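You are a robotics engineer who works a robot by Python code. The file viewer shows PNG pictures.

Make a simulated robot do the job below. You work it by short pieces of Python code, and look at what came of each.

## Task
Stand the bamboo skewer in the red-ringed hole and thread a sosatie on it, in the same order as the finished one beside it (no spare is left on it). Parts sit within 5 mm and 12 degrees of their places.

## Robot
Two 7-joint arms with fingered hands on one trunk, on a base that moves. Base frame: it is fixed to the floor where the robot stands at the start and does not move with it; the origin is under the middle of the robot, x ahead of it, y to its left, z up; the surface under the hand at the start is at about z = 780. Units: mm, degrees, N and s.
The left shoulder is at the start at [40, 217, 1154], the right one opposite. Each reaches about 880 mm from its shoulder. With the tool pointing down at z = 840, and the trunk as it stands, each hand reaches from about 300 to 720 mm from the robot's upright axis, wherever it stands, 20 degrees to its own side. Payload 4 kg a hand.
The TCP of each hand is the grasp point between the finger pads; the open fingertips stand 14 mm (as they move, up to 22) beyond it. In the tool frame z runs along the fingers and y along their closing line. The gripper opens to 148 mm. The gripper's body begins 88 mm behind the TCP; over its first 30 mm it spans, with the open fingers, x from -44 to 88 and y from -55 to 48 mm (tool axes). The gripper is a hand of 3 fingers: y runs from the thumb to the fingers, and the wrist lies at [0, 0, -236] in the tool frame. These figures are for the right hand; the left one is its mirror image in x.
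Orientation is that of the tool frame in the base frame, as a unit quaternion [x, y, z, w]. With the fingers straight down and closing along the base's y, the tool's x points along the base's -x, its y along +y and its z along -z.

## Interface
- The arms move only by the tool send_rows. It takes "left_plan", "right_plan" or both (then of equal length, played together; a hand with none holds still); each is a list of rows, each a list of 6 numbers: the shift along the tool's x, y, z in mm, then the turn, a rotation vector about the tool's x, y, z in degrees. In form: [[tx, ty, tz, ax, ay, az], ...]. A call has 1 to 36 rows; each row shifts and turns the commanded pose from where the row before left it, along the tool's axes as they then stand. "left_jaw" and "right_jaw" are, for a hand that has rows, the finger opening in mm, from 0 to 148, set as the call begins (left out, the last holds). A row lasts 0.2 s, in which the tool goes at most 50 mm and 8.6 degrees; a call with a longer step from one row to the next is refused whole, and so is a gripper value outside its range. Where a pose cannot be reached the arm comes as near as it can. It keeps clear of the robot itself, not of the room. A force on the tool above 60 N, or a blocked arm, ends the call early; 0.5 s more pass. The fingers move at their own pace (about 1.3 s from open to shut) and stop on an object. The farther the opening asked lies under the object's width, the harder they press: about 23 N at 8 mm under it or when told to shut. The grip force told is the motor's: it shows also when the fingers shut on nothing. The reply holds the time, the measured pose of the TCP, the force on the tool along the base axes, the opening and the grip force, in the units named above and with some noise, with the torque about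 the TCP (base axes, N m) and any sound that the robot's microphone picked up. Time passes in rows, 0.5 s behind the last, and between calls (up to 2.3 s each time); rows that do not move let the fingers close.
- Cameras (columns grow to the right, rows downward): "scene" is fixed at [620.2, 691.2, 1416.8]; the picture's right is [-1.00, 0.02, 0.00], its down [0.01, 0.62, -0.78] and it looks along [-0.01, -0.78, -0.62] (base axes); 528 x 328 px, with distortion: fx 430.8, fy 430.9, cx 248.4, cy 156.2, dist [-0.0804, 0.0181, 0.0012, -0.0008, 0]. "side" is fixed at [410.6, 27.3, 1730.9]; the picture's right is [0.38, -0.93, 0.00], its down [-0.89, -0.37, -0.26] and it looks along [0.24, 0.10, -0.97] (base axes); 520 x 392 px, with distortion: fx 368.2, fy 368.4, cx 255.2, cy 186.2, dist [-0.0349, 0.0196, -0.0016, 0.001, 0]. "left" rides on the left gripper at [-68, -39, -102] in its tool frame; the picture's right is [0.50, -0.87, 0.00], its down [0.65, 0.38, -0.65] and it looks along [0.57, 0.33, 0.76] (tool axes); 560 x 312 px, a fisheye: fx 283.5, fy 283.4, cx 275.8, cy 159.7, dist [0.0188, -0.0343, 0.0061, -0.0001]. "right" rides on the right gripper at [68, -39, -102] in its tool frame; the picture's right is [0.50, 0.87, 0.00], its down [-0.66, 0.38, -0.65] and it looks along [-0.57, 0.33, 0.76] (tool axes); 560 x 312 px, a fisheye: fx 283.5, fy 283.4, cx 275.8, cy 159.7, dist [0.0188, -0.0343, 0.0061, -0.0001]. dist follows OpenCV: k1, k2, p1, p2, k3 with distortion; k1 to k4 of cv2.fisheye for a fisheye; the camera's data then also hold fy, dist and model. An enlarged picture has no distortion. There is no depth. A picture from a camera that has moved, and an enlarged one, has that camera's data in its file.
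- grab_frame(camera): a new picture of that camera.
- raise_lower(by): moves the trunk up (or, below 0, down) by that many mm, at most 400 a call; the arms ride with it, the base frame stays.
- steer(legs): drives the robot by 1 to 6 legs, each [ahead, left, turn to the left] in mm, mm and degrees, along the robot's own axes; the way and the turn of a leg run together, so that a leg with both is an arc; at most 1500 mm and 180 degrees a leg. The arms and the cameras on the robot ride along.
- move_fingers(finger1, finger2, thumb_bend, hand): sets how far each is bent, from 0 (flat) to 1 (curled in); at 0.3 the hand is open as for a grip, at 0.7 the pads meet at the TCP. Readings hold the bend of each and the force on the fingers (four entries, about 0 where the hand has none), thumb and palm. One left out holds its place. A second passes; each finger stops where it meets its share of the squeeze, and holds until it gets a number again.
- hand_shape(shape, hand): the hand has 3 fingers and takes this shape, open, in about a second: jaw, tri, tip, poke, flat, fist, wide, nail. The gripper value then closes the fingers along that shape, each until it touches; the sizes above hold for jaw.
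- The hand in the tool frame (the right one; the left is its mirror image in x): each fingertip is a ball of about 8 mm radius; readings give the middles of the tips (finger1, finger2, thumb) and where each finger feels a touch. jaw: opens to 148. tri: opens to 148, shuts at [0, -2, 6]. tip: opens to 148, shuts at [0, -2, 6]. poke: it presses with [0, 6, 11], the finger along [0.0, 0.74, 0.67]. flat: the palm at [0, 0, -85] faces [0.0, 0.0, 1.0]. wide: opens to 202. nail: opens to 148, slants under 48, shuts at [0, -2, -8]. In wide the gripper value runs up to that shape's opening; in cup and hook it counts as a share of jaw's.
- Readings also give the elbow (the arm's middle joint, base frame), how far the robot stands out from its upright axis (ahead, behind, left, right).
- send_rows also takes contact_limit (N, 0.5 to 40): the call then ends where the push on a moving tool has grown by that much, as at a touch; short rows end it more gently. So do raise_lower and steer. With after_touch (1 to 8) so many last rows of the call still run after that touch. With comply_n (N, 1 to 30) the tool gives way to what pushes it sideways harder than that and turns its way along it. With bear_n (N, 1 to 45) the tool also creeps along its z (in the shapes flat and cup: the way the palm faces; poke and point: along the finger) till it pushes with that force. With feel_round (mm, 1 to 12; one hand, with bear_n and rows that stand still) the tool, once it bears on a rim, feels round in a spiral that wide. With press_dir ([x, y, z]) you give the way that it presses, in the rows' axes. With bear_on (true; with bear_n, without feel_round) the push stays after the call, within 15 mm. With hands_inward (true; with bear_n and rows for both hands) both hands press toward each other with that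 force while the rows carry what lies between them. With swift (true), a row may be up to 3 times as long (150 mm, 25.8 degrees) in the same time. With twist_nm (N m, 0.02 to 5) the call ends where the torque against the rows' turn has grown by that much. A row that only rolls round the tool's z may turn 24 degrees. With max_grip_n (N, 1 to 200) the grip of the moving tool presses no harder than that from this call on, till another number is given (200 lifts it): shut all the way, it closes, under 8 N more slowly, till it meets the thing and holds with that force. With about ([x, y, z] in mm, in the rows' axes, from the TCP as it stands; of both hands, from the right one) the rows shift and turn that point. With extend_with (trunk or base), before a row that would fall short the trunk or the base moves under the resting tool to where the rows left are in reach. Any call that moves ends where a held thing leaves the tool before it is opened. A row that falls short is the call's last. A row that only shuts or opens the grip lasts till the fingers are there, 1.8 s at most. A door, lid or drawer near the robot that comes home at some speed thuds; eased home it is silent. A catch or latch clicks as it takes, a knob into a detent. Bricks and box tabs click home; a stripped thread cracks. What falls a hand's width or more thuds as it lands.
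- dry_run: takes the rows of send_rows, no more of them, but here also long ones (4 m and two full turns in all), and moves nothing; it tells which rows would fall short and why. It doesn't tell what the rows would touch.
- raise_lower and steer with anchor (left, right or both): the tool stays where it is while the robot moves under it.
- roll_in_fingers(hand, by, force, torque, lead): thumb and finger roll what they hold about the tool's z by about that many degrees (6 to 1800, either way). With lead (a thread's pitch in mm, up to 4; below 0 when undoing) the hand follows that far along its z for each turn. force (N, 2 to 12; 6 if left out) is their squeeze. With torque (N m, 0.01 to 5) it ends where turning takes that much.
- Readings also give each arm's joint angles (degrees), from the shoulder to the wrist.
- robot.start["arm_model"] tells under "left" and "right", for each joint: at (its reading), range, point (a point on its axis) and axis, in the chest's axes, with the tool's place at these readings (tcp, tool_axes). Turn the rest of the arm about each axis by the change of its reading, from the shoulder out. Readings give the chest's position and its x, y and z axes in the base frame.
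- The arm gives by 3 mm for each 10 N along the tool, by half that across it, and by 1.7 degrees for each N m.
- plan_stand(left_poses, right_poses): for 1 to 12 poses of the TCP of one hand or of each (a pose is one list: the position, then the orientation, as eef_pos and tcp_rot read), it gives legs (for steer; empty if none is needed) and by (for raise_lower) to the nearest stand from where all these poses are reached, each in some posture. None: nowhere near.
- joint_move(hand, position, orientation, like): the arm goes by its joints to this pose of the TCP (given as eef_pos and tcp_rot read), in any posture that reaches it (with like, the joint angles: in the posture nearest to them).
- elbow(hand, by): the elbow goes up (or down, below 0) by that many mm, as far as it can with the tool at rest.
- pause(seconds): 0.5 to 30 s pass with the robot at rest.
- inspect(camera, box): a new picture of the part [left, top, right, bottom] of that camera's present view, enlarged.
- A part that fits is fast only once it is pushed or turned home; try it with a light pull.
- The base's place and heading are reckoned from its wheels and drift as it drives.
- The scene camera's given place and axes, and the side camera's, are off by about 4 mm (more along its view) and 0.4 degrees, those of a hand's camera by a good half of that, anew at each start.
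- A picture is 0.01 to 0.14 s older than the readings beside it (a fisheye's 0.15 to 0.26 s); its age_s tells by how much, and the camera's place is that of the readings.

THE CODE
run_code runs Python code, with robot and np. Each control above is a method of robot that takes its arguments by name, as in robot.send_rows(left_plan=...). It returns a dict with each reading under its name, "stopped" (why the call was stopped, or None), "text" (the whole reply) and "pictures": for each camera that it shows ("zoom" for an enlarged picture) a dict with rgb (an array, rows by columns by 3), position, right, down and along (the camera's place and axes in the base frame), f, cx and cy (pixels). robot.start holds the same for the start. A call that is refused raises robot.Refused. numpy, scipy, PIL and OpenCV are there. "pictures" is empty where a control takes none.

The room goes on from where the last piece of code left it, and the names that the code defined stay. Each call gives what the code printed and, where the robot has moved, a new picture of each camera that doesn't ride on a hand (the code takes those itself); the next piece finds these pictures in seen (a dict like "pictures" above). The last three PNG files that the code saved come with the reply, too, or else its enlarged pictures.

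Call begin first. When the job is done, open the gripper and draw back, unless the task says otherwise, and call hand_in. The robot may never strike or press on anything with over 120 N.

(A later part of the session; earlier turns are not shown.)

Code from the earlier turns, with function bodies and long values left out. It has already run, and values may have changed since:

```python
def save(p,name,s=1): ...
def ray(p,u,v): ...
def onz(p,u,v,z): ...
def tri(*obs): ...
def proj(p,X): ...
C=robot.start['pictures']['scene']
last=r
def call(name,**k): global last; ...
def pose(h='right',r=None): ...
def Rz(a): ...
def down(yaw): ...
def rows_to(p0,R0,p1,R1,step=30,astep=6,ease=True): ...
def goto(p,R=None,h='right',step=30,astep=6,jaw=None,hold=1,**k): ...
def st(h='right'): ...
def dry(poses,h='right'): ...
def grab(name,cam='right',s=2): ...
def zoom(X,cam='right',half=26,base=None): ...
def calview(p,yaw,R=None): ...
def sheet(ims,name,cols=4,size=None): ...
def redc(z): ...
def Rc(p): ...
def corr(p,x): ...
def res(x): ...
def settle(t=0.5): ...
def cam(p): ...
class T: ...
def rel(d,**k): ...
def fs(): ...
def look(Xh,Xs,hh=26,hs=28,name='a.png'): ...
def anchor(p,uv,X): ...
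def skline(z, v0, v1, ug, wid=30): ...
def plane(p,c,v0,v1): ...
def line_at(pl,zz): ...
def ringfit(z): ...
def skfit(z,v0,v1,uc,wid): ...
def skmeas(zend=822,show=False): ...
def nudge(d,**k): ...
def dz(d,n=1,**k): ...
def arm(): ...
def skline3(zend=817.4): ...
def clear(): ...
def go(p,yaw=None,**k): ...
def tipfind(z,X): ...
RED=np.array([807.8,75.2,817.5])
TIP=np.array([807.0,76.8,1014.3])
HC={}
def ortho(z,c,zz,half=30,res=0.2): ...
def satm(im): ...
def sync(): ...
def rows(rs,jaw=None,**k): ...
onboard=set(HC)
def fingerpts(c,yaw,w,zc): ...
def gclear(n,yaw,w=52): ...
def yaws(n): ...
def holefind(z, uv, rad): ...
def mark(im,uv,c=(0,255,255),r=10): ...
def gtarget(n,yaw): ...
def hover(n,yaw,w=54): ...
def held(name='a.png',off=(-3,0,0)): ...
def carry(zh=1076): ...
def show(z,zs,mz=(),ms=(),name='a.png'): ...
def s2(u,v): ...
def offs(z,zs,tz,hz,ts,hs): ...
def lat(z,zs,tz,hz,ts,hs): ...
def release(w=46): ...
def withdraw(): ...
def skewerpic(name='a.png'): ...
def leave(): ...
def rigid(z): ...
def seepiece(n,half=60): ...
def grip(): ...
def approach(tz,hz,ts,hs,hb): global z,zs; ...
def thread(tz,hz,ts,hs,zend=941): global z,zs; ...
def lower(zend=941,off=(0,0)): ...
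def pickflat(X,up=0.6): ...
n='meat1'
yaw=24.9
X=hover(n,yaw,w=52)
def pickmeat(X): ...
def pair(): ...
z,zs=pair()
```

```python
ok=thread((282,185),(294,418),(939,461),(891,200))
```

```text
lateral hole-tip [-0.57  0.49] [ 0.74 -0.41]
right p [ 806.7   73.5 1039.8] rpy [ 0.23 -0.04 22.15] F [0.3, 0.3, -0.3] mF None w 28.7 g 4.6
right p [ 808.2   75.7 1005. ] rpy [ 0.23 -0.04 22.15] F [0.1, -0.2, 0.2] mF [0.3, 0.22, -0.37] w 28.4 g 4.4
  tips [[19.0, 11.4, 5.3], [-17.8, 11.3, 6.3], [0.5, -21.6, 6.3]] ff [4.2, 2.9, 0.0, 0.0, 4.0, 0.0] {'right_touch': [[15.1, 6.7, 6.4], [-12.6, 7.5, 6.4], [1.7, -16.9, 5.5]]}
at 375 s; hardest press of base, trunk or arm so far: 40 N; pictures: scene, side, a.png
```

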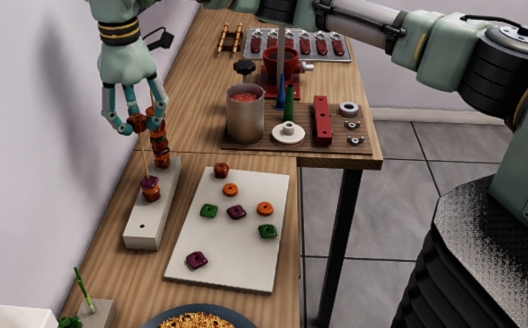

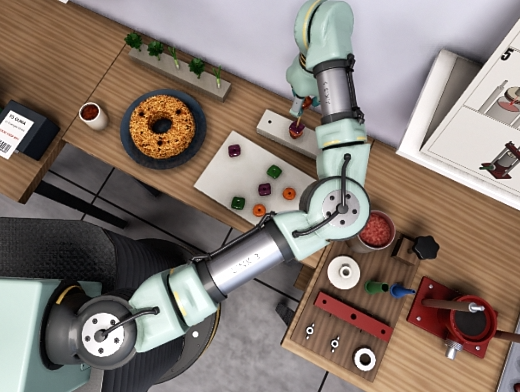

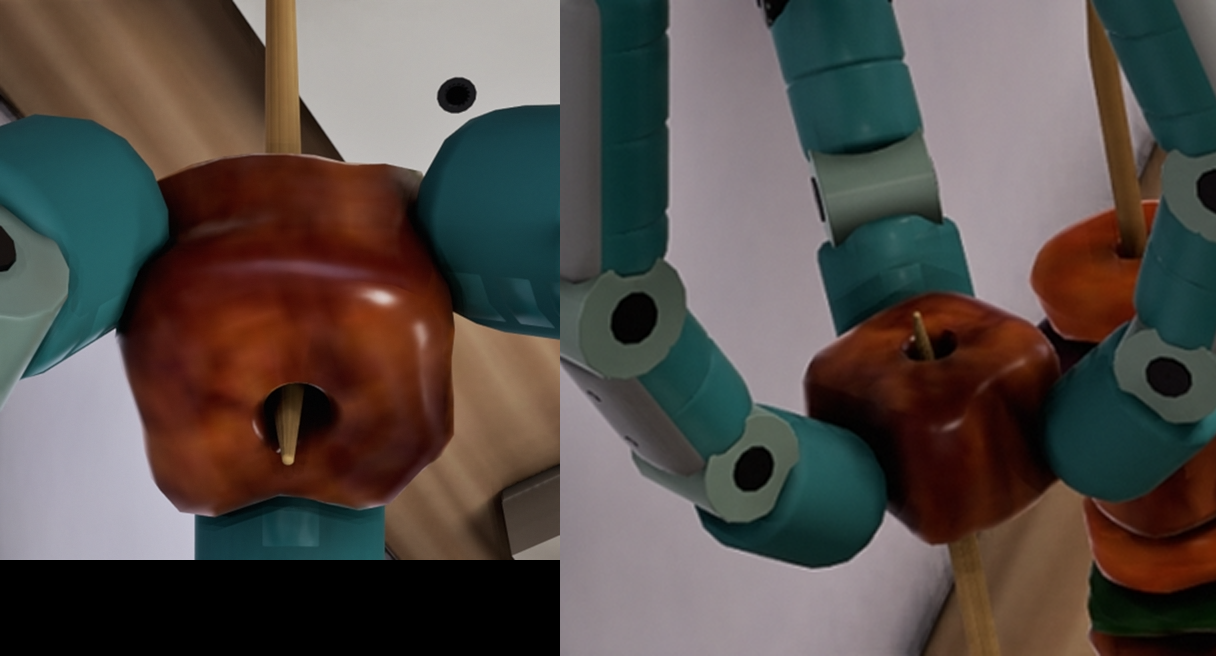

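```python
def lower(zend=941,off=(0,0),step=4):
    k=(TIP[2]-zend+8)/197+0.05
    tgt=k*(RED[:2]-np.array(off))+(1-k)*T.p[:2]
    r=go([tgt[0],tgt[1],zend],step=step,hold=2,contact_limit=3);st();fs();print('  clear',clear())
    return not r['stopped']
if lower(941,(0,0)):
    release();withdraw();skewerpic('b.png');onboard.discard(n)
    leave()
    for k in ['pep1','pep2']: print(k,sorted(yaws(k),key=lambda t:-t[1]))
    n='pep1';yaw=-15
    X=hover(n,yaw,w=52)
```

```text
right p [807.6  74.3 939. ] rpy [ 0.23 -0.04 22.15] F [-0.5, -0.5, -0.3] mF [-0.45, 0.22, -0.14] w 29.5 g 3.7
  tips [[19.0, 11.4, 5.3], [-17.8, 11.3, 6.3], [0.3, -21.4, 5.7]] ff [4.2, 2.8, 0.1, 0.0, 4.0, 0.1] {'right_touch': [[14.9, 5.8, 5.8], [-13.1, 8.6, 5.7], [2.2, -16.9, 4.8]]}
  clear 108.66706256264634
right p [807.8  74.1 938.6] rpy [ 0.23 -0.04 22.15] F [0.6, -0.2, -0.2] mF [-0.05, 0.01, -0.03] w 45.4 g 0.0
  tips [[26.6, 15.5, 6.2], [-26.9, 16.0, 5.8], [-0.1, -29.4, 5.6]] ff [0.1, 0.0, 0.0, 0.1, 0.0, 0.0] {}
["right joints allow a turn about the tool's z of: [130.0, -240.0]", 'hardest press of base, trunk or arm so far: 40 N', 'stops so far: 1']
right p [ 808.3   72.7 1050.3] rpy [ 0.23 -0.04 22.15] F [0.4, 0.3, 0.3] mF None w 45.4 g 0.1
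pep1 [(-15.0, 5.5), (75.0, 0.8), (45.0, -5.0), (15.0, -7.9)]
pep2 [(70.5, 9.4), (40.5, 2.1), (-19.5, -3.2), (10.5, -8.4)]
right p [695.8  91.6 825.6] rpy [  0.34   0.05 -15.17] F [0.1, 1.1, -0.1] mF [0.26, 0.01, 0.13] w 51.4 g 0.1
  elbow [492.4, -99.7, 1112.9] chest [165.8, 381.5, 1152.9] [0.003, 0.0008, 1.0] ['hardest press of base, trunk or arm so far: 40 N']
pep1 seen at [697.51  90.13 802.67] survey [696.21  90.09 802.67] T [696.5   91.55 826.53]
at 394 s; hardest press of base, trunk or arm so far: 40 N; pictures: scene, side, b.png, a.png
```

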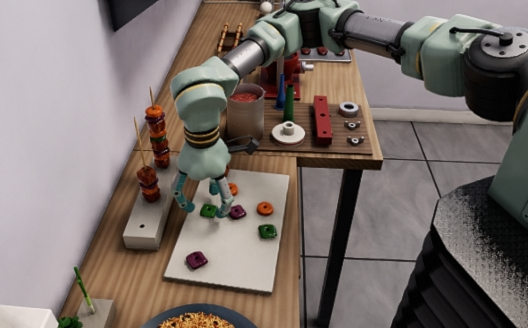

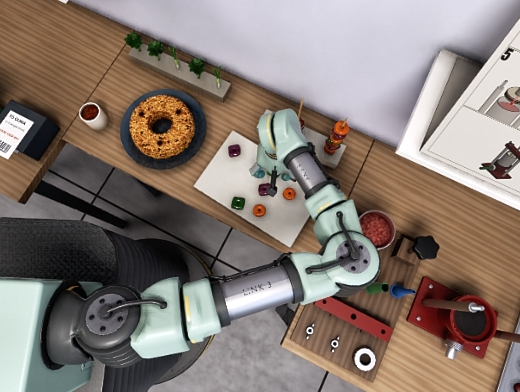

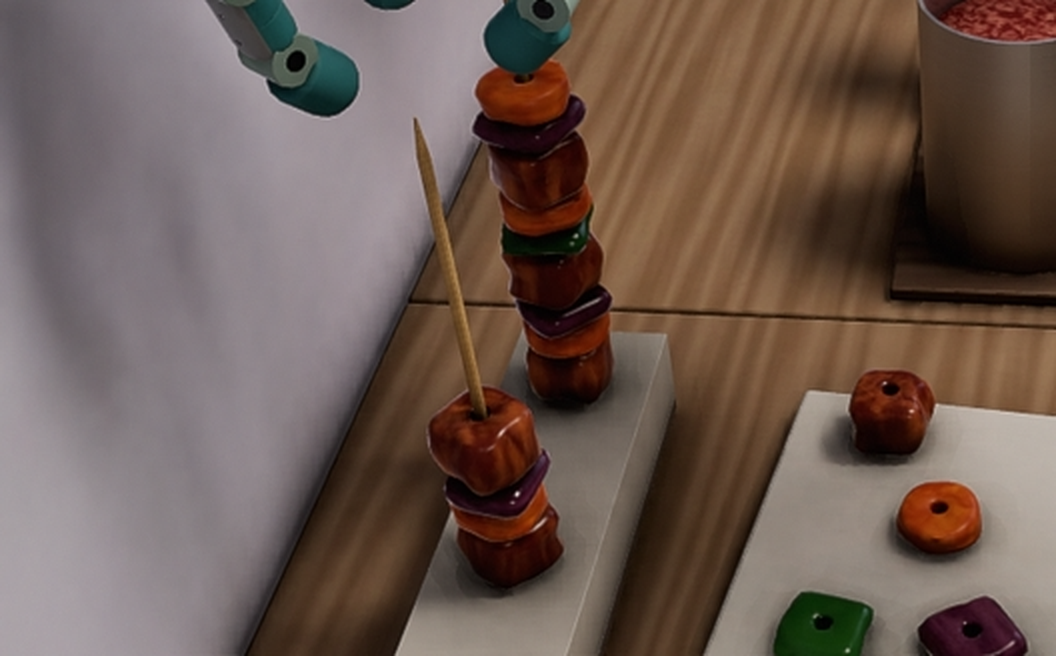

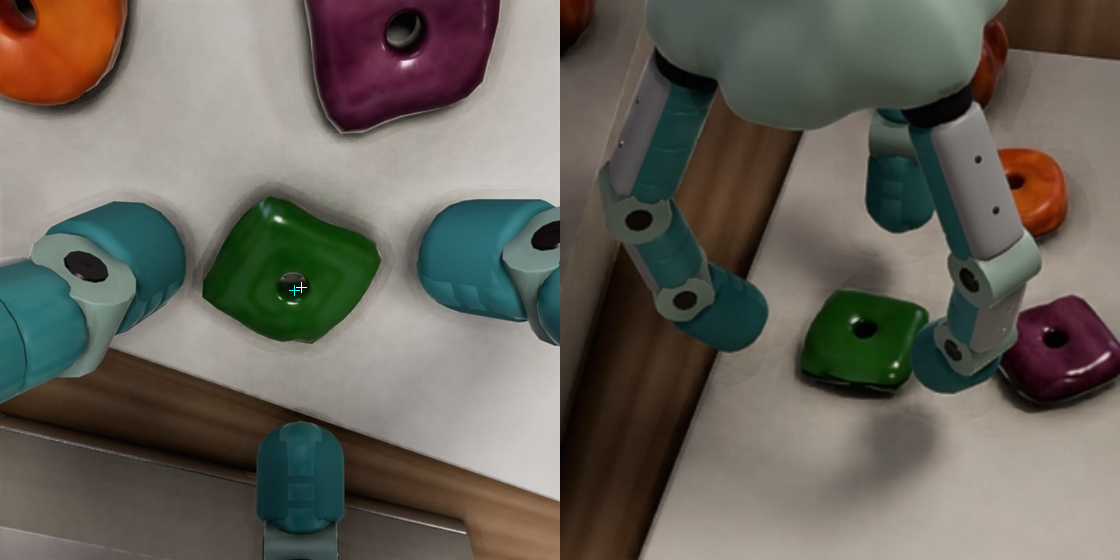

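```python
def nrm():
    t=last.get('right_touch');f=last['right_fingertips']
    if t: print('  touch - tip centre',[None if a is None else np.round(np.array(a)-b,1).tolist() for a,b in zip(t,f)])
def setdown(X):
    c=X+gtarget(n,yaw)-HC[n]
    r=go([c[0],c[1],812],yaw,step=4,hold=2,contact_limit=3);st()
    X,a=seepiece(n);c=X+gtarget(n,yaw)-HC[n]
    if r['stopped'] or np.linalg.norm(c[:2]-T.p[:2])>2.5: print('check');sheet([a]+held(),'a.png',3);return False
    r=go([(T.p[0]+c[0])/2,(T.p[1]+c[1])/2,804],yaw,step=1,hold=2,contact_limit=2,jaw=48);st();fs()
    if T.p[2]>809.5: print('early touch');sheet([a]+held(),'a.png',3);return False
    rows([[0]*6]*5,bear_n=4);st();fs()
    sheet(held(),'a.png',2);return True
setdown(X)
```

```text
right p [697.6  93.5 811.1] rpy [ -0.11  -0.02 -15.06] F [0.3, 0.5, -0.4] mF [-0.19, 0.24, -0.21] w 51.4 g 0.0
pep1 seen at [696.76  89.56 802.67] survey [696.21  90.09 802.67] T [697.86  91.82 811.89]
STOPPED: stopped in row 9 (right hand): the force on the tool changed by as much as was asked; the commanded pose now lies on the row's line, as far along as the tool got
right p [697.6  91.4 807.9] rpy [  0.     0.   -15.06] F [-0.2, 0.6, 1.4] mF None w 48.3 g 0.1
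  tips [[26.5, 16.6, 6.2], [-27.7, 15.6, 5.9], [0.0, -30.5, 6.0]] ff [2.0, 0.1, 0.1, 0.1, 0.1, 0.0] {'right_touch': [[27.2, 14.9, 14.5], None, None]}
right p [697.7  91.8 807.7] rpy [ -0.1   -0.13 -15.06] F [-0.1, -0.6, 4.8] mF [0.22, -0.15, 2.94] w 48.4 g 0.1
  tips [[27.0, 15.2, 5.4], [-27.7, 15.6, 5.9], [0.0, -30.5, 6.0]] ff [2.0, 2.1, 0.1, 0.1, 0.1, 0.0] {'right_touch': [[26.2, 14.9, 14.8], [-26.7, 17.3, 14.8], None]}
at 399 s; hardest press of base, trunk or arm so far: 40 N; pictures: scene, side, a.png
```

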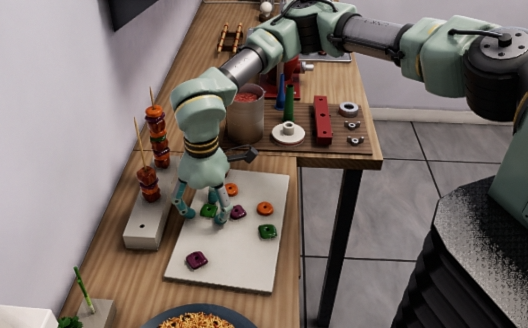

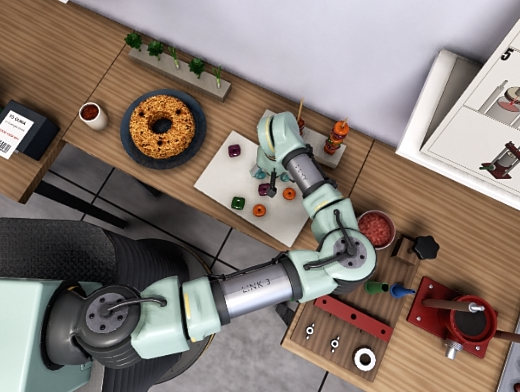

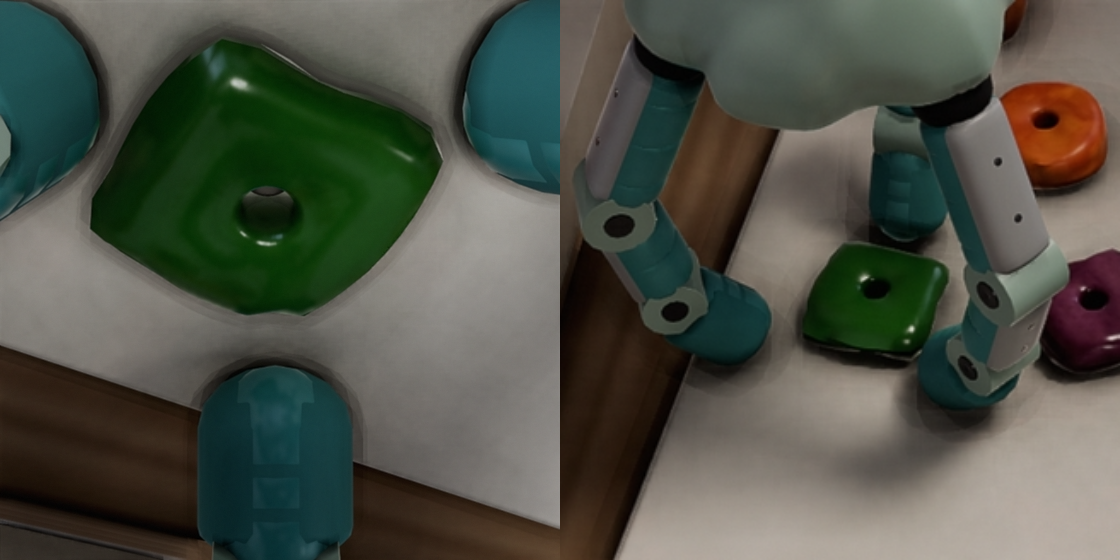

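```python
rows([[0]*6]*10,jaw=0,max_grip_n=6,bear_n=4);st();fs();nrm()
i1=held()
rel([0,0,10],step=2);st();fs();nrm()
for i in range(3): settle(1);nrm()
sheet(i1+held(),'a.png',2)
```

```text
right p [698.7  91.9 806.4] rpy [ -0.1   -0.13 -15.06] F [-0.9, 1.3, 3.2] mF [0.4, 0.66, 3.18] w 34.2 g 6.3
  tips [[21.5, 11.6, 5.2], [-20.1, 10.4, 4.5], [-0.2, -22.4, 5.7]] ff [5.8, 6.1, 0.0, 0.0, 4.6, 0.0] {'right_touch': [[15.5, 11.0, 7.4], [-14.9, 11.4, 8.7], [0.2, -17.2, 6.9]]}
  touch - tip centre [[-6.0, -0.6, 2.2], [5.2, 1.0, 4.2], [0.4, 5.2, 1.2]]
right p [697.1  90.9 813.8] rpy [ -0.11  -0.02 -15.06] F [-0.5, -1.1, 0.0] mF [-0.68, 0.04, -0.18] w 32.9 g 5.8
  tips [[21.1, 11.2, 5.8], [-20.6, 12.0, 5.6], [0.0, -22.3, 4.5]] ff [4.2, 3.9, 0.0, 0.1, 3.4, 0.0] {'right_touch': [[14.9, 11.7, 7.5], [-15.0, 11.0, 6.6], [0.4, -17.1, 5.9]]}
  touch - tip centre [[-6.2, 0.5, 1.7], [5.6, -1.0, 1.0], [0.4, 5.2, 1.4]]
  touch - tip centre [[-6.0, -0.6, 0.8], [6.9, -1.7, 1.2], [0.0, 5.5, 1.7]]
  touch - tip centre [[-5.2, -0.3, 1.3], [6.3, -0.7, 1.8], [0.1, 5.3, 1.5]]
  touch - tip centre [[-6.2, 0.3, 1.6], [6.5, -1.1, 1.0], [0.3, 5.6, 1.5]]
at 407 s; hardest press of base, trunk or arm so far: 40 N; pictures: scene, side, a.png
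```

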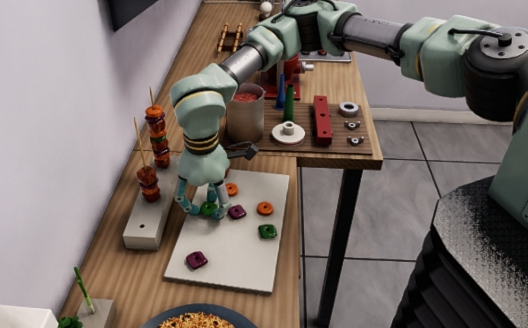

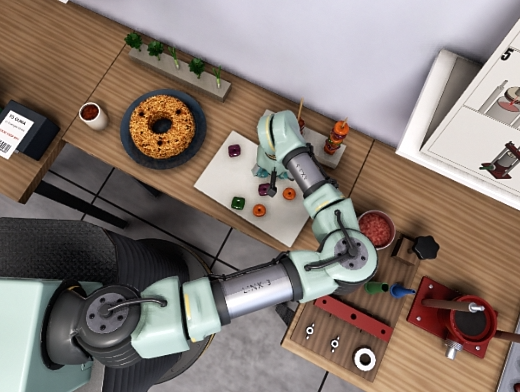

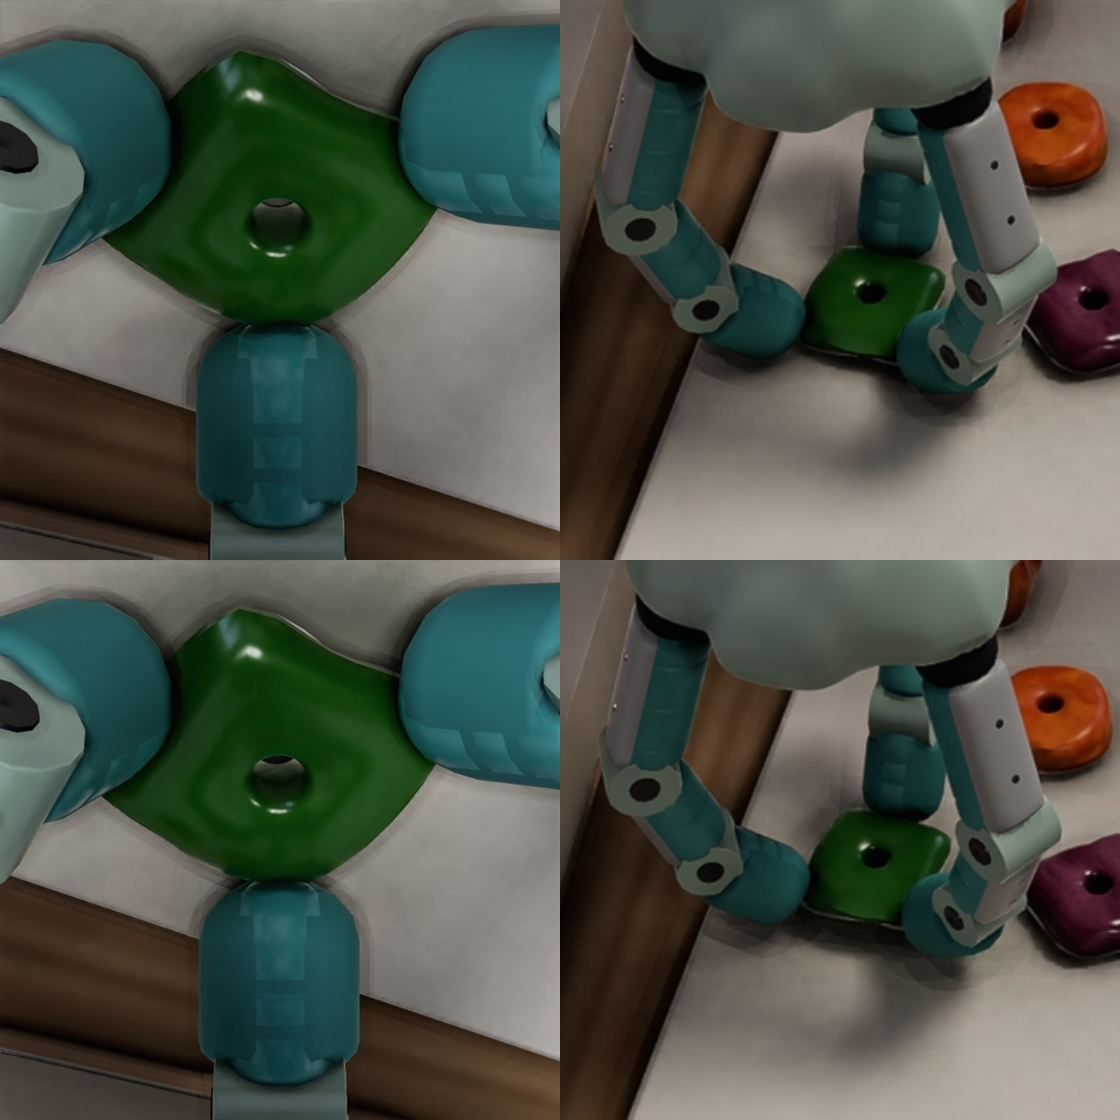

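```python
ims=[held()[0]]
for i in range(3):
    rel([0,0,12],step=6,hold=0);rel([0,0,-12],step=6,hold=0)
    for j in range(3): settle(2);nrm()
    st();ims.append(held()[0])
sheet(ims,'a.png',2)
for y in [-30,0,30,60,90]: print(y,gclear('pep1',y))
```

```text
touch - tip centre [[-4.0, -0.1, 1.6], [5.1, 0.2, 1.1], [-0.8, 6.3, 0.3]]
  touch - tip centre [[-6.0, -1.7, 2.6], [5.3, -0.7, 2.5], [-0.7, 5.1, 2.2]]
  touch - tip centre [[-6.2, -0.1, 2.0], [5.6, -0.9, 1.2], [-0.2, 5.5, 2.8]]
right p [698.8  90.6 814.4] rpy [ -0.11  -0.02 -15.06] F [0.2, -0.9, -0.7] mF [-0.12, 0.16, -0.16] w 32.6 g 6.0
  touch - tip centre [[-5.2, -1.3, 1.4], [5.7, -1.8, 2.1], [-0.7, 5.6, 2.1]]
  touch - tip centre [[-6.6, -1.6, 1.7], [6.4, -0.1, 2.1], [0.4, 5.5, 1.8]]
  touch - tip centre [[-5.8, -1.3, 2.3], [7.1, -0.2, 2.0], [-0.2, 5.1, 1.9]]
right p [698.5  91.1 813.8] rpy [ -0.11  -0.02 -15.06] F [1.1, 0.7, 0.4] mF [-0.02, -0.2, 0.16] w 32.3 g 6.2
  touch - tip centre [[-6.4, -0.8, 1.5], [5.5, -0.6, 2.6], [0.1, 4.9, 2.3]]
  touch - tip centre [[-5.5, -1.5, 3.0], [6.4, -1.3, 2.2], [-0.5, 4.9, 2.5]]
  touch - tip centre [[-6.3, -1.2, 2.1], [6.3, -0.7, 2.1], [-0.1, 4.9, 1.8]]
right p [698.7  90.5 814.3] rpy [ -0.11  -0.02 -15.06] F [0.9, -0.2, 0.1] mF [0.02, -0.14, -0.14] w 32.3 g 5.8
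-30 -0.5745020671556915
0 -1.4213401234918663
30 -8.424775214223793
60 5.243910176899801
90 -0.5745020671556915
at 431 s; hardest press of base, trunk or arm so far: 40 N; pictures: scene, side, a.png
```

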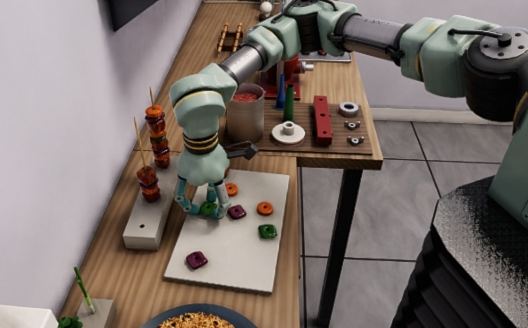

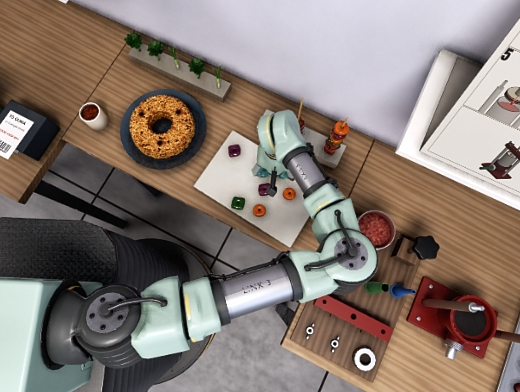

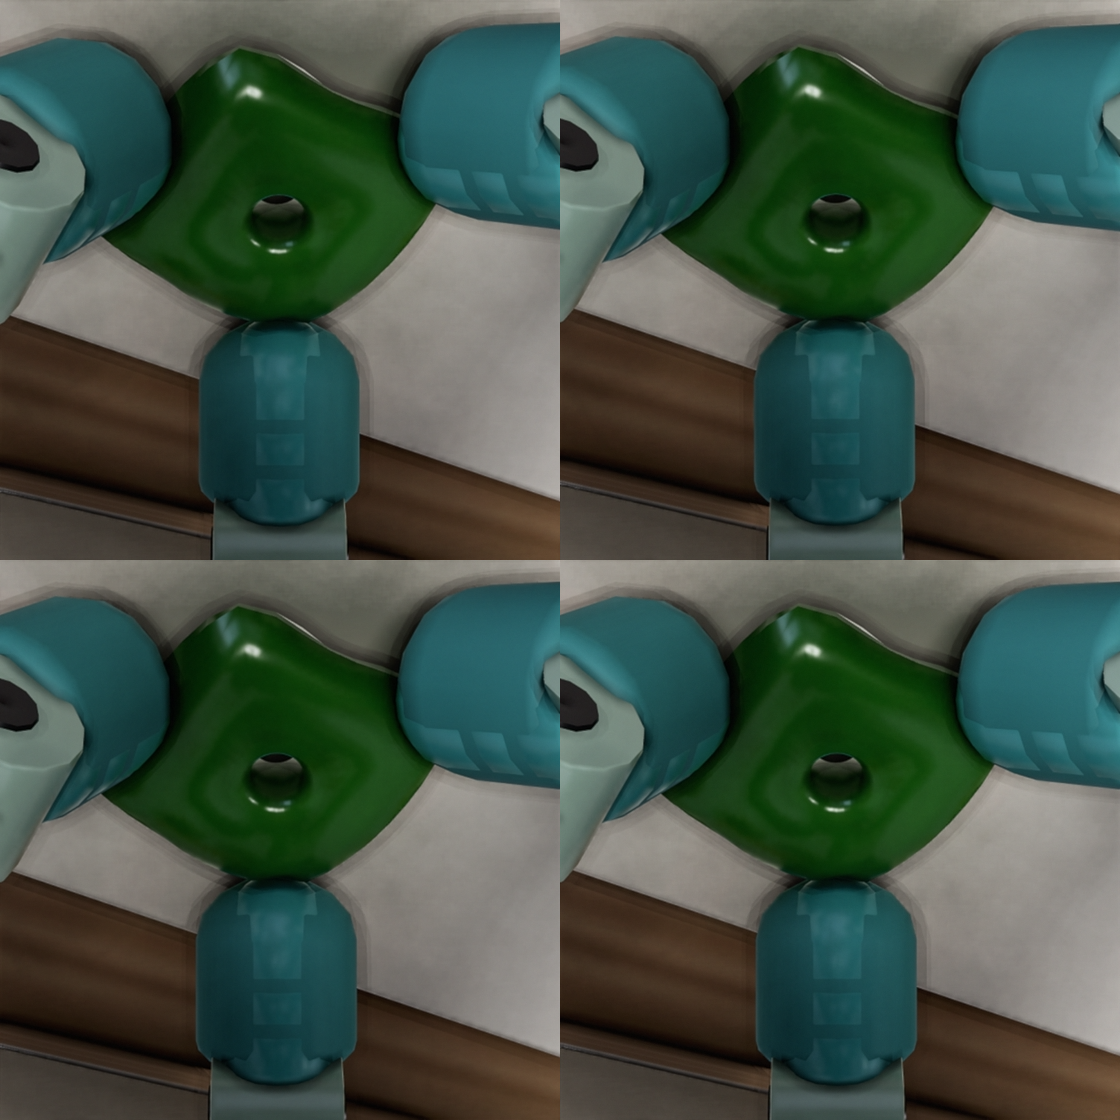

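```python
rel([0,0,14],step=7,hold=0)
go([645,185,828],-15,step=20,hold=0);nrm()
go([645,185,812],-15,step=5,hold=0,contact_limit=2)
go([645,185,805],-15,step=1.5,hold=1,contact_limit=2);st();nrm()
rel([0,0,0.8],hold=0)
rows([[0]*6]*4,jaw=50);st()
rel([0,0,22],step=6,hold=2)
HC['pep1'][:2]=[645,183.5]
X,a=seepiece('pep1');HC['pep1'][:2]=X[:2]
r=call('hand_shape',shape='nail',hand='right');rows([[0]*6]*6,jaw=48,max_grip_n=200);st();fs()
sheet([a]+held(),'a.png',3)
```

```text
touch - tip centre [[-5.8, -0.9, 2.1], [5.1, -1.3, 1.7], [-0.1, 5.3, 2.2]]
STOPPED: stopped in row 8 (right hand): the force on the tool changed by as much as was asked; the commanded pose now lies on the row's line, as far along as the tool got
right p [645.2 184.7 807.4] rpy [ -0.23  -0.03 -14.95] F [0.0, -0.7, 1.5] mF None w 32.7 g 5.7
  touch - tip centre [[-5.8, -0.1, 2.8], [4.1, -0.4, 2.5], [-0.7, 5.3, 2.8]]
right p [644.7 184.2 806.6] rpy [ -0.23  -0.03 -14.95] F [0.4, -0.2, -0.7] mF [0.11, 0.02, 0.61] w 50.6 g 0.1
pep1 seen at [645.01 184.15 802.67] survey [645.   183.5  802.67] T [644.7 184.9 829.6]
right p [644.3 185.  828.9] rpy [ -0.34  -0.04 -14.95] F [-0.1, -0.1, -0.3] mF [0.1, 0.02, 0.14] w 48.5 g 0.1
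  tips [[27.7, 15.7, -7.2], [-26.9, 16.1, -7.8], [-0.3, -31.5, -7.6]] ff [0.0, 0.1, 0.1, 0.0, 0.1, 0.1] {}
at 446 s; hardest press of base, trunk or arm so far: 40 N; pictures: scene, side, a.png
```

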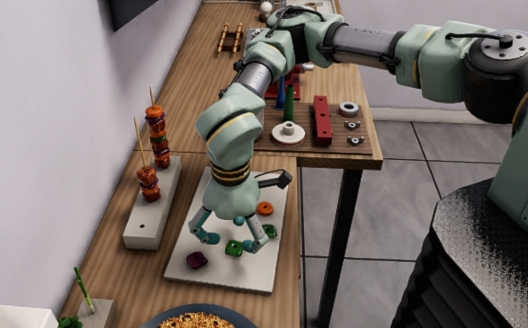

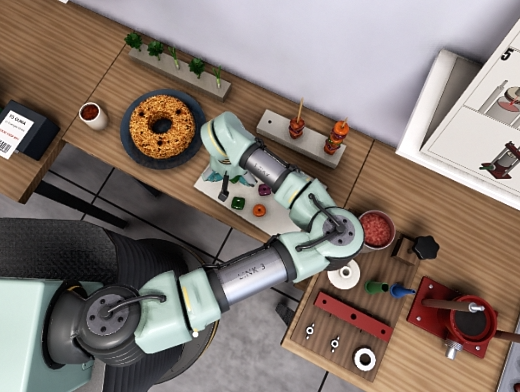

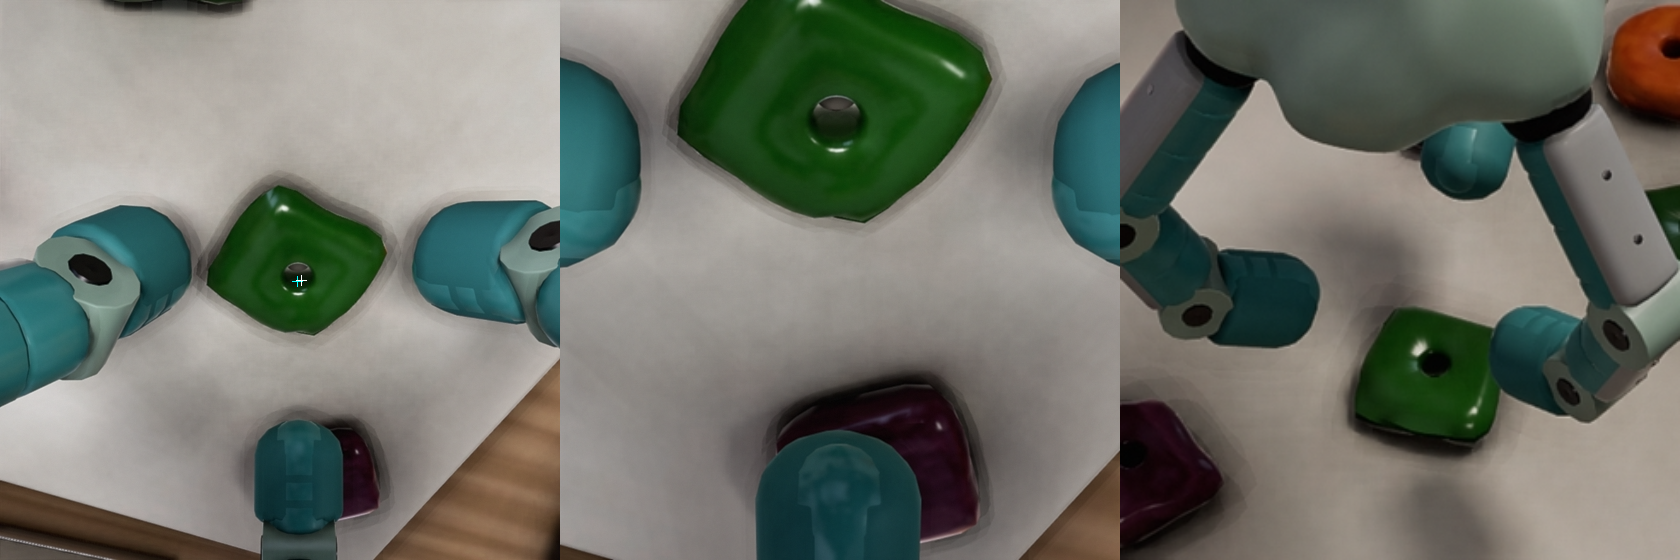

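```python
yaw=30
def dirv(a): return np.array([np.cos(np.radians(a)),np.sin(np.radians(a))])
c=HC['pep1'][:2]+2*dirv(300)
go([c[0],c[1],815],yaw,step=6,hold=2,contact_limit=3);st()
X,a=seepiece('pep1');c=X[:2]+2*dirv(300)
r=go([c[0],c[1],803],yaw,step=3,hold=2,contact_limit=2);st();fs()
X,a=seepiece('pep1')
sheet([a]+held(),'a.png',3)
```

```text
right p [646.4 181.2 815.8] rpy [ 0.39  0.13 30.02] F [-0.3, 0.3, -0.6] mF [-0.28, -0.22, -0.01] w 48.5 g 0.0
pep1 seen at [643.54 184.51 802.67] survey [645.01 184.15 802.67] T [646.14 182.01 815.27]
right p [645.3 182.6 802.3] rpy [ 0.13 -0.39 29.8 ] F [1.3, 0.1, 0.1] mF [0.59, 0.2, -0.19] w 48.5 g 0.1
  tips [[27.7, 15.7, -7.2], [-26.9, 16.1, -7.8], [-0.3, -31.5, -7.6]] ff [0.0, 0.0, 0.0, 0.0, 0.0, 0.0] {}
pep1 seen at [643.98 185.   802.67] survey [645.01 184.15 802.67] T [644.54 182.78 803.  ]
at 451 s; hardest press of base, trunk or arm so far: 40 N; pictures: scene, side, a.png
```

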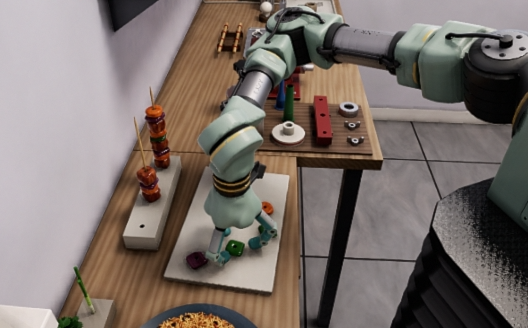

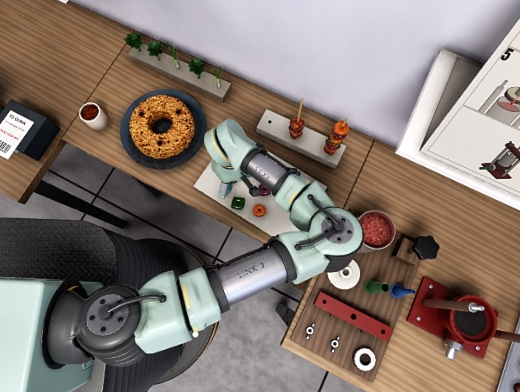

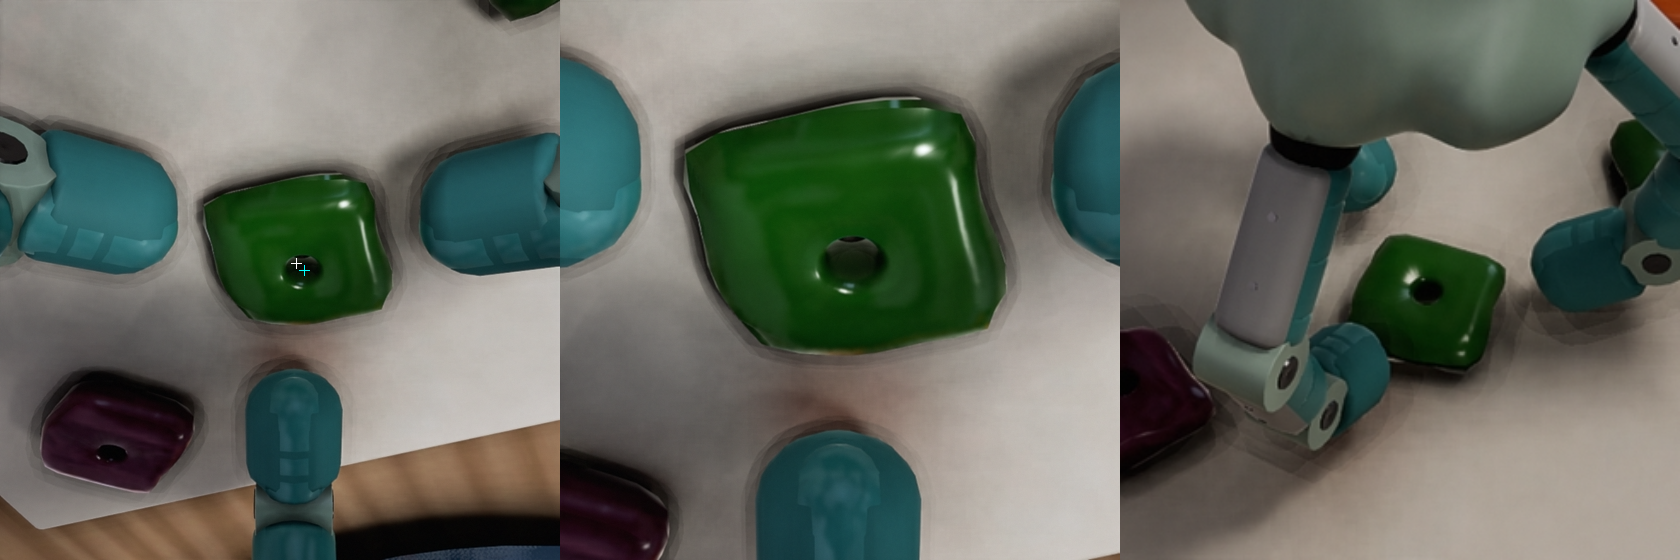

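```python
r=go([T.p[0],T.p[1],790],yaw,step=1.2,hold=2,contact_limit=2);st();fs();nrm()
if r['stopped'] and T.p[2]<799:
    rows([[0]*6]*4,bear_n=3);st();fs();nrm()
    rows([[0]*6]*10,jaw=0,max_grip_n=5,bear_n=3);st();fs();nrm()
    i1=held()
    rel([0,0,10],step=3);st();fs();nrm()
    for i in range(3): settle(1);nrm()
    sheet(i1+held(),'a.png',2)
else: sheet(held(),'a.png',2)
```

```text
STOPPED: stopped in row 13 (right hand): the force on the tool changed by as much as was asked; the commanded pose now lies on the row's line, as far along as the tool got
right p [644.6 185.5 791.9] rpy [ 0.19 -0.17 30.02] F [-1.0, -1.1, 1.4] mF None w 48.5 g 0.0
  tips [[27.2, 15.9, -8.5], [-26.9, 16.1, -7.8], [-0.3, -31.5, -7.6]] ff [1.5, 0.0, 0.1, 0.0, 0.0, 0.1] {'right_touch': [[25.1, 11.6, -0.2], None, None]}
  touch - tip centre [[-2.1, -4.3, 8.3], None, None]
right p [644.6 185.2 791.6] rpy [ 0.02 -0.36 29.91] F [0.9, 0.1, 2.8] mF [0.01, 0.19, 2.07] w 48.6 g 0.1
  tips [[27.2, 15.9, -8.5], [-26.9, 16.1, -7.8], [-0.3, -31.5, -7.6]] ff [1.9, 0.4, 0.1, 0.1, 0.0, 0.1] {'right_touch': [[24.7, 11.7, -0.2], [-24.7, 14.8, 0.1], None]}
  touch - tip centre [[-2.5, -4.2, 8.3], [2.2, -1.3, 7.9], None]
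right p [642.9 183.2 791.6] rpy [ 0.13 -0.39 30.02] F [-0.6, -0.5, 3.7] mF [-0.2, -0.25, 2.65] w 33.4 g 5.1
  tips [[20.8, 12.3, -9.5], [-19.2, 12.7, -8.5], [-0.6, -24.2, -8.6]] ff [5.0, 4.9, 0.0, 0.1, 3.8, 0.0] {'right_touch': [[17.2, 8.5, -7.6], [-16.1, 9.4, -7.0], [0.9, -19.5, -7.9]]}
  touch - tip centre [[-3.6, -3.8, 1.9], [3.1, -3.3, 1.5], [1.5, 4.7, 0.7]]
right p [643.  182.2 799.1] rpy [ 0.02 -0.36 29.91] F [-0.1, -0.8, 0.7] mF [-0.13, -0.31, 0.08] w 33.4 g 5.0
  tips [[20.8, 12.3, -9.5], [-20.3, 11.1, -8.5], [-0.6, -24.2, -8.6]] ff [3.4, 3.2, 0.1, 0.1, 3.9, 0.0] {'right_touch': [[15.9, 8.9, -9.7], [-16.2, 7.9, -10.0], [0.7, -17.7, -9.1]]}
  touch - tip centre [[-4.9, -3.4, -0.2], [4.1, -3.2, -1.5], [1.3, 6.5, -0.5]]
  touch - tip centre [[-4.6, -3.3, 0.7], [4.5, -2.8, -0.6], [1.5, 6.3, -0.1]]
  touch - tip centre [[-4.7, -4.6, 0.5], [4.4, -3.6, -0.9], [1.7, 6.6, -1.3]]
  touch - tip centre [[-4.5, -4.3, -0.1], [3.9, -4.2, -0.6], [1.3, 5.0, 0.2]]
at 463 s; hardest press of base, trunk or arm so far: 40 N; pictures: scene, side, a.png
```

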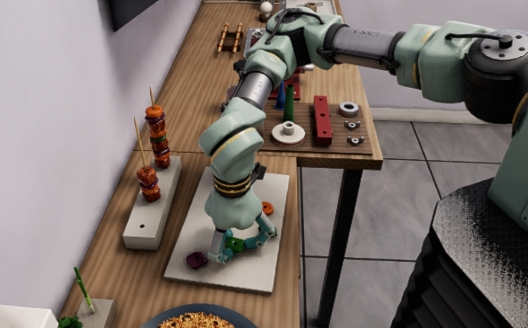

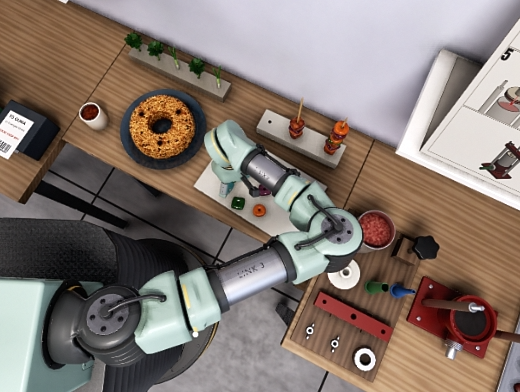

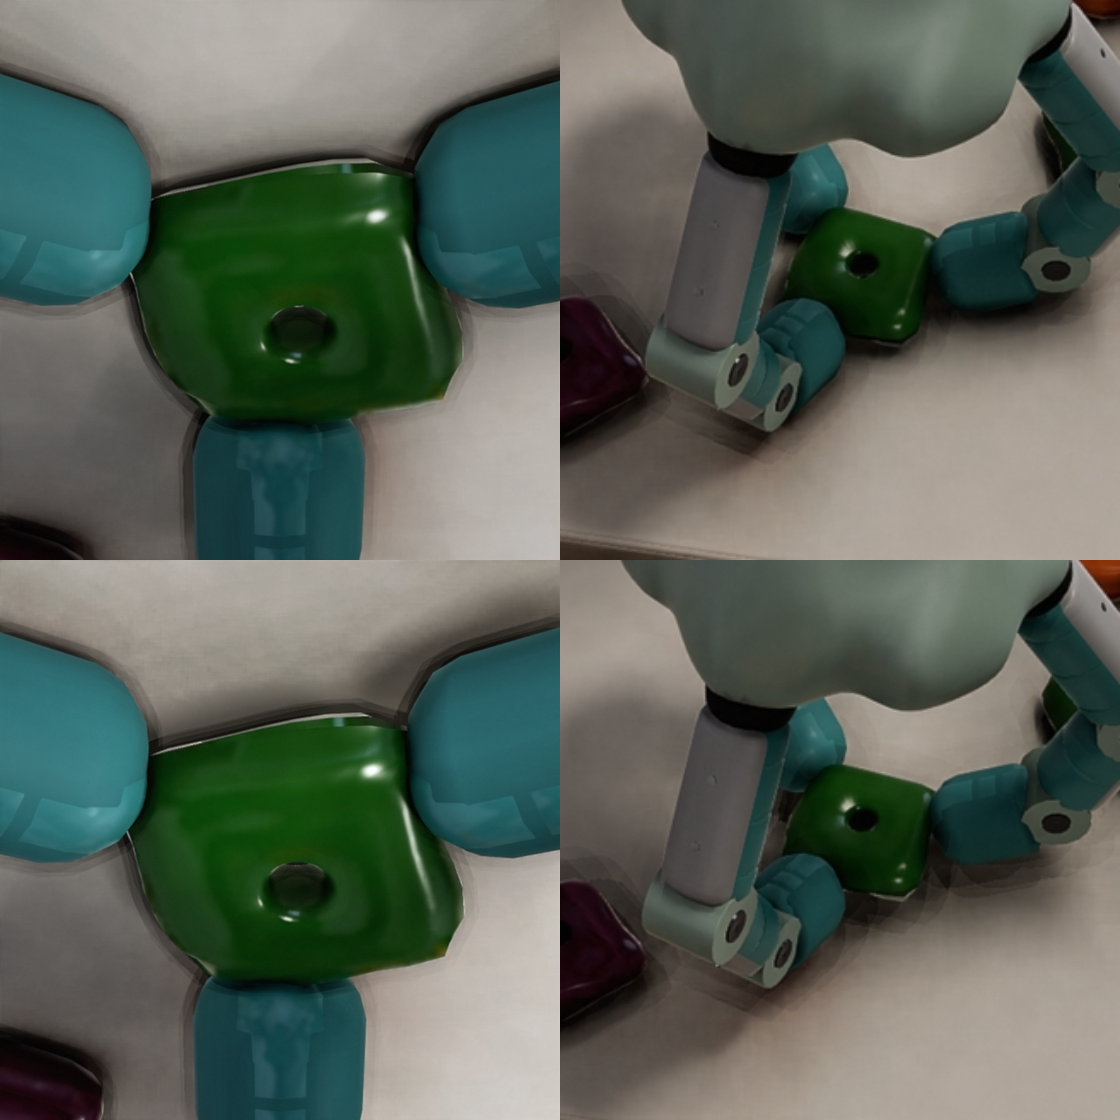

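```python
for i in range(3): settle(3);nrm()
t=np.array(last['right_touch'])-np.array(last['right_fingertips'])
if t[:,2].mean()<1.0:
    rel([0,0,25],step=8,hold=0)
    def pair():
        z=cam(robot.inspect(camera='right',box=[218,78,338,198])['pictures']['zoom'])
        zs=zoom([TIP[0]-3.5,TIP[1],(T.p[2]+TIP[2])/2+7],cam='scene',half=27,base=C)
        return z,zs
    carry(1058);nrm();z,zs=pair();show(z,zs);print(proj(z,TIP))
```

```text
touch - tip centre [[-5.5, -4.5, 0.0], [5.1, -3.9, 1.1], [1.6, 5.4, -0.6]]
  touch - tip centre [[-5.3, -4.0, -0.7], [4.3, -4.3, -0.2], [0.7, 4.9, -0.8]]
  touch - tip centre [[-5.5, -3.9, -1.1], [4.7, -3.7, 0.6], [1.2, 5.5, 0.0]]
right p [ 807.    78.1 1057. ] rpy [-0.11  0.02 22.26] F [-0.3, -0.1, 1.3] mF [-0.18, 0.26, -0.01] w 33.1 g 4.7
  tips [[20.8, 11.0, -9.3], [-20.7, 11.3, -8.5], [0.3, -24.3, -8.5]] ff [3.5, 3.0, 0.0, 0.1, 4.4, 0.0] {'right_touch': [[16.0, 6.1, -8.1], [-15.8, 7.5, -8.5], [0.5, -19.4, -9.4]]}
  clear 120.8127231449448
  touch - tip centre [[-4.8, -4.9, 1.2], [4.9, -3.8, 0.0], [0.2, 4.9, -0.9]]
[[273.92 113.87]]
at 482 s; hardest press of base, trunk or arm so far: 40 N; pictures: scene, side, a.png
```

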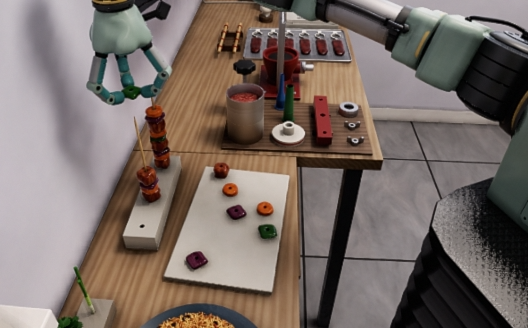

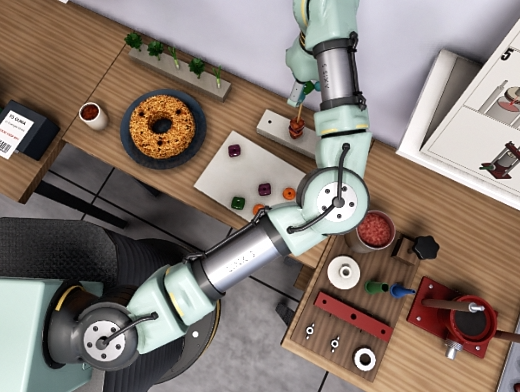

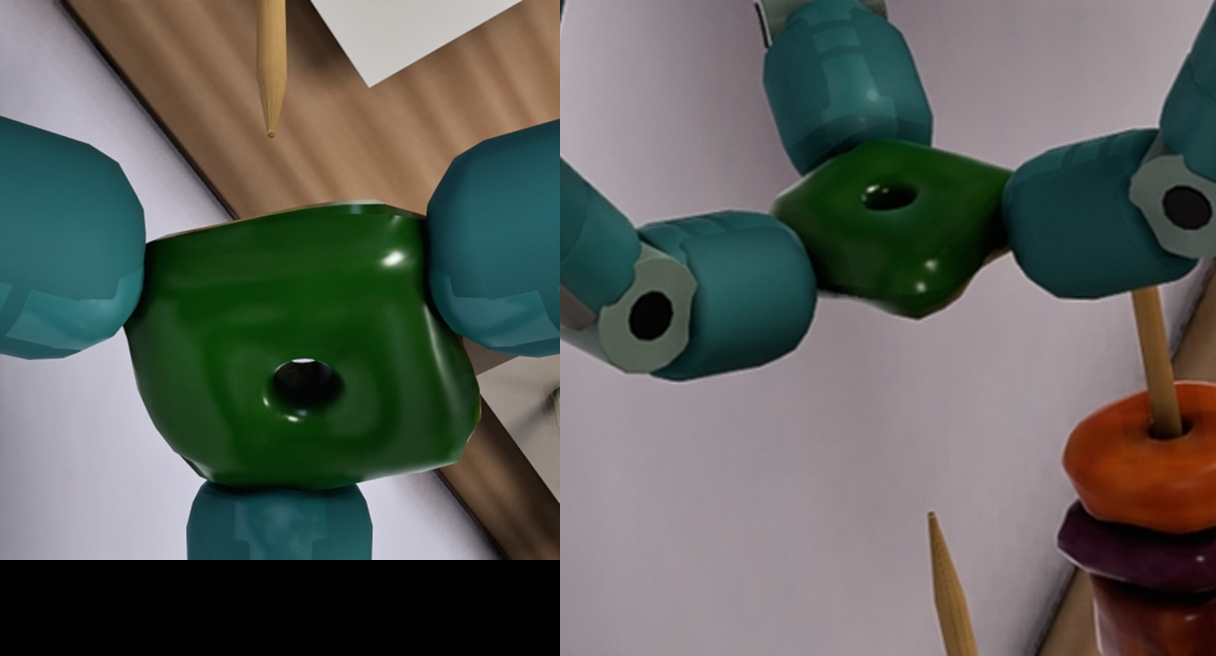

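```python
approach((271.5,133.5),(305,389),(931,514),(889,196),10);nrm()
```

```text
tip seen at [ 808.95   78.85 1017.8 ] | hole-tip [-3.37  0.74 51.64] [0.34, 0.34] | hole-T [-3.39  0.46 11.68]
lateral hole-tip [-3.23  1.27] [ 3.33 -2.74]
right p [ 810.8   75.5 1032.3] rpy [-0.11  0.02 22.26] F [-0.4, -0.1, 0.9] mF [0.16, 0.46, 0.01] w 32.9 g 4.8
  touch - tip centre [[-5.0, -4.0, 0.5], [4.7, -3.9, 0.4], [0.8, 6.1, -1.7]]
at 485 s; hardest press of base, trunk or arm so far: 40 N; pictures: scene, side, a.png
```

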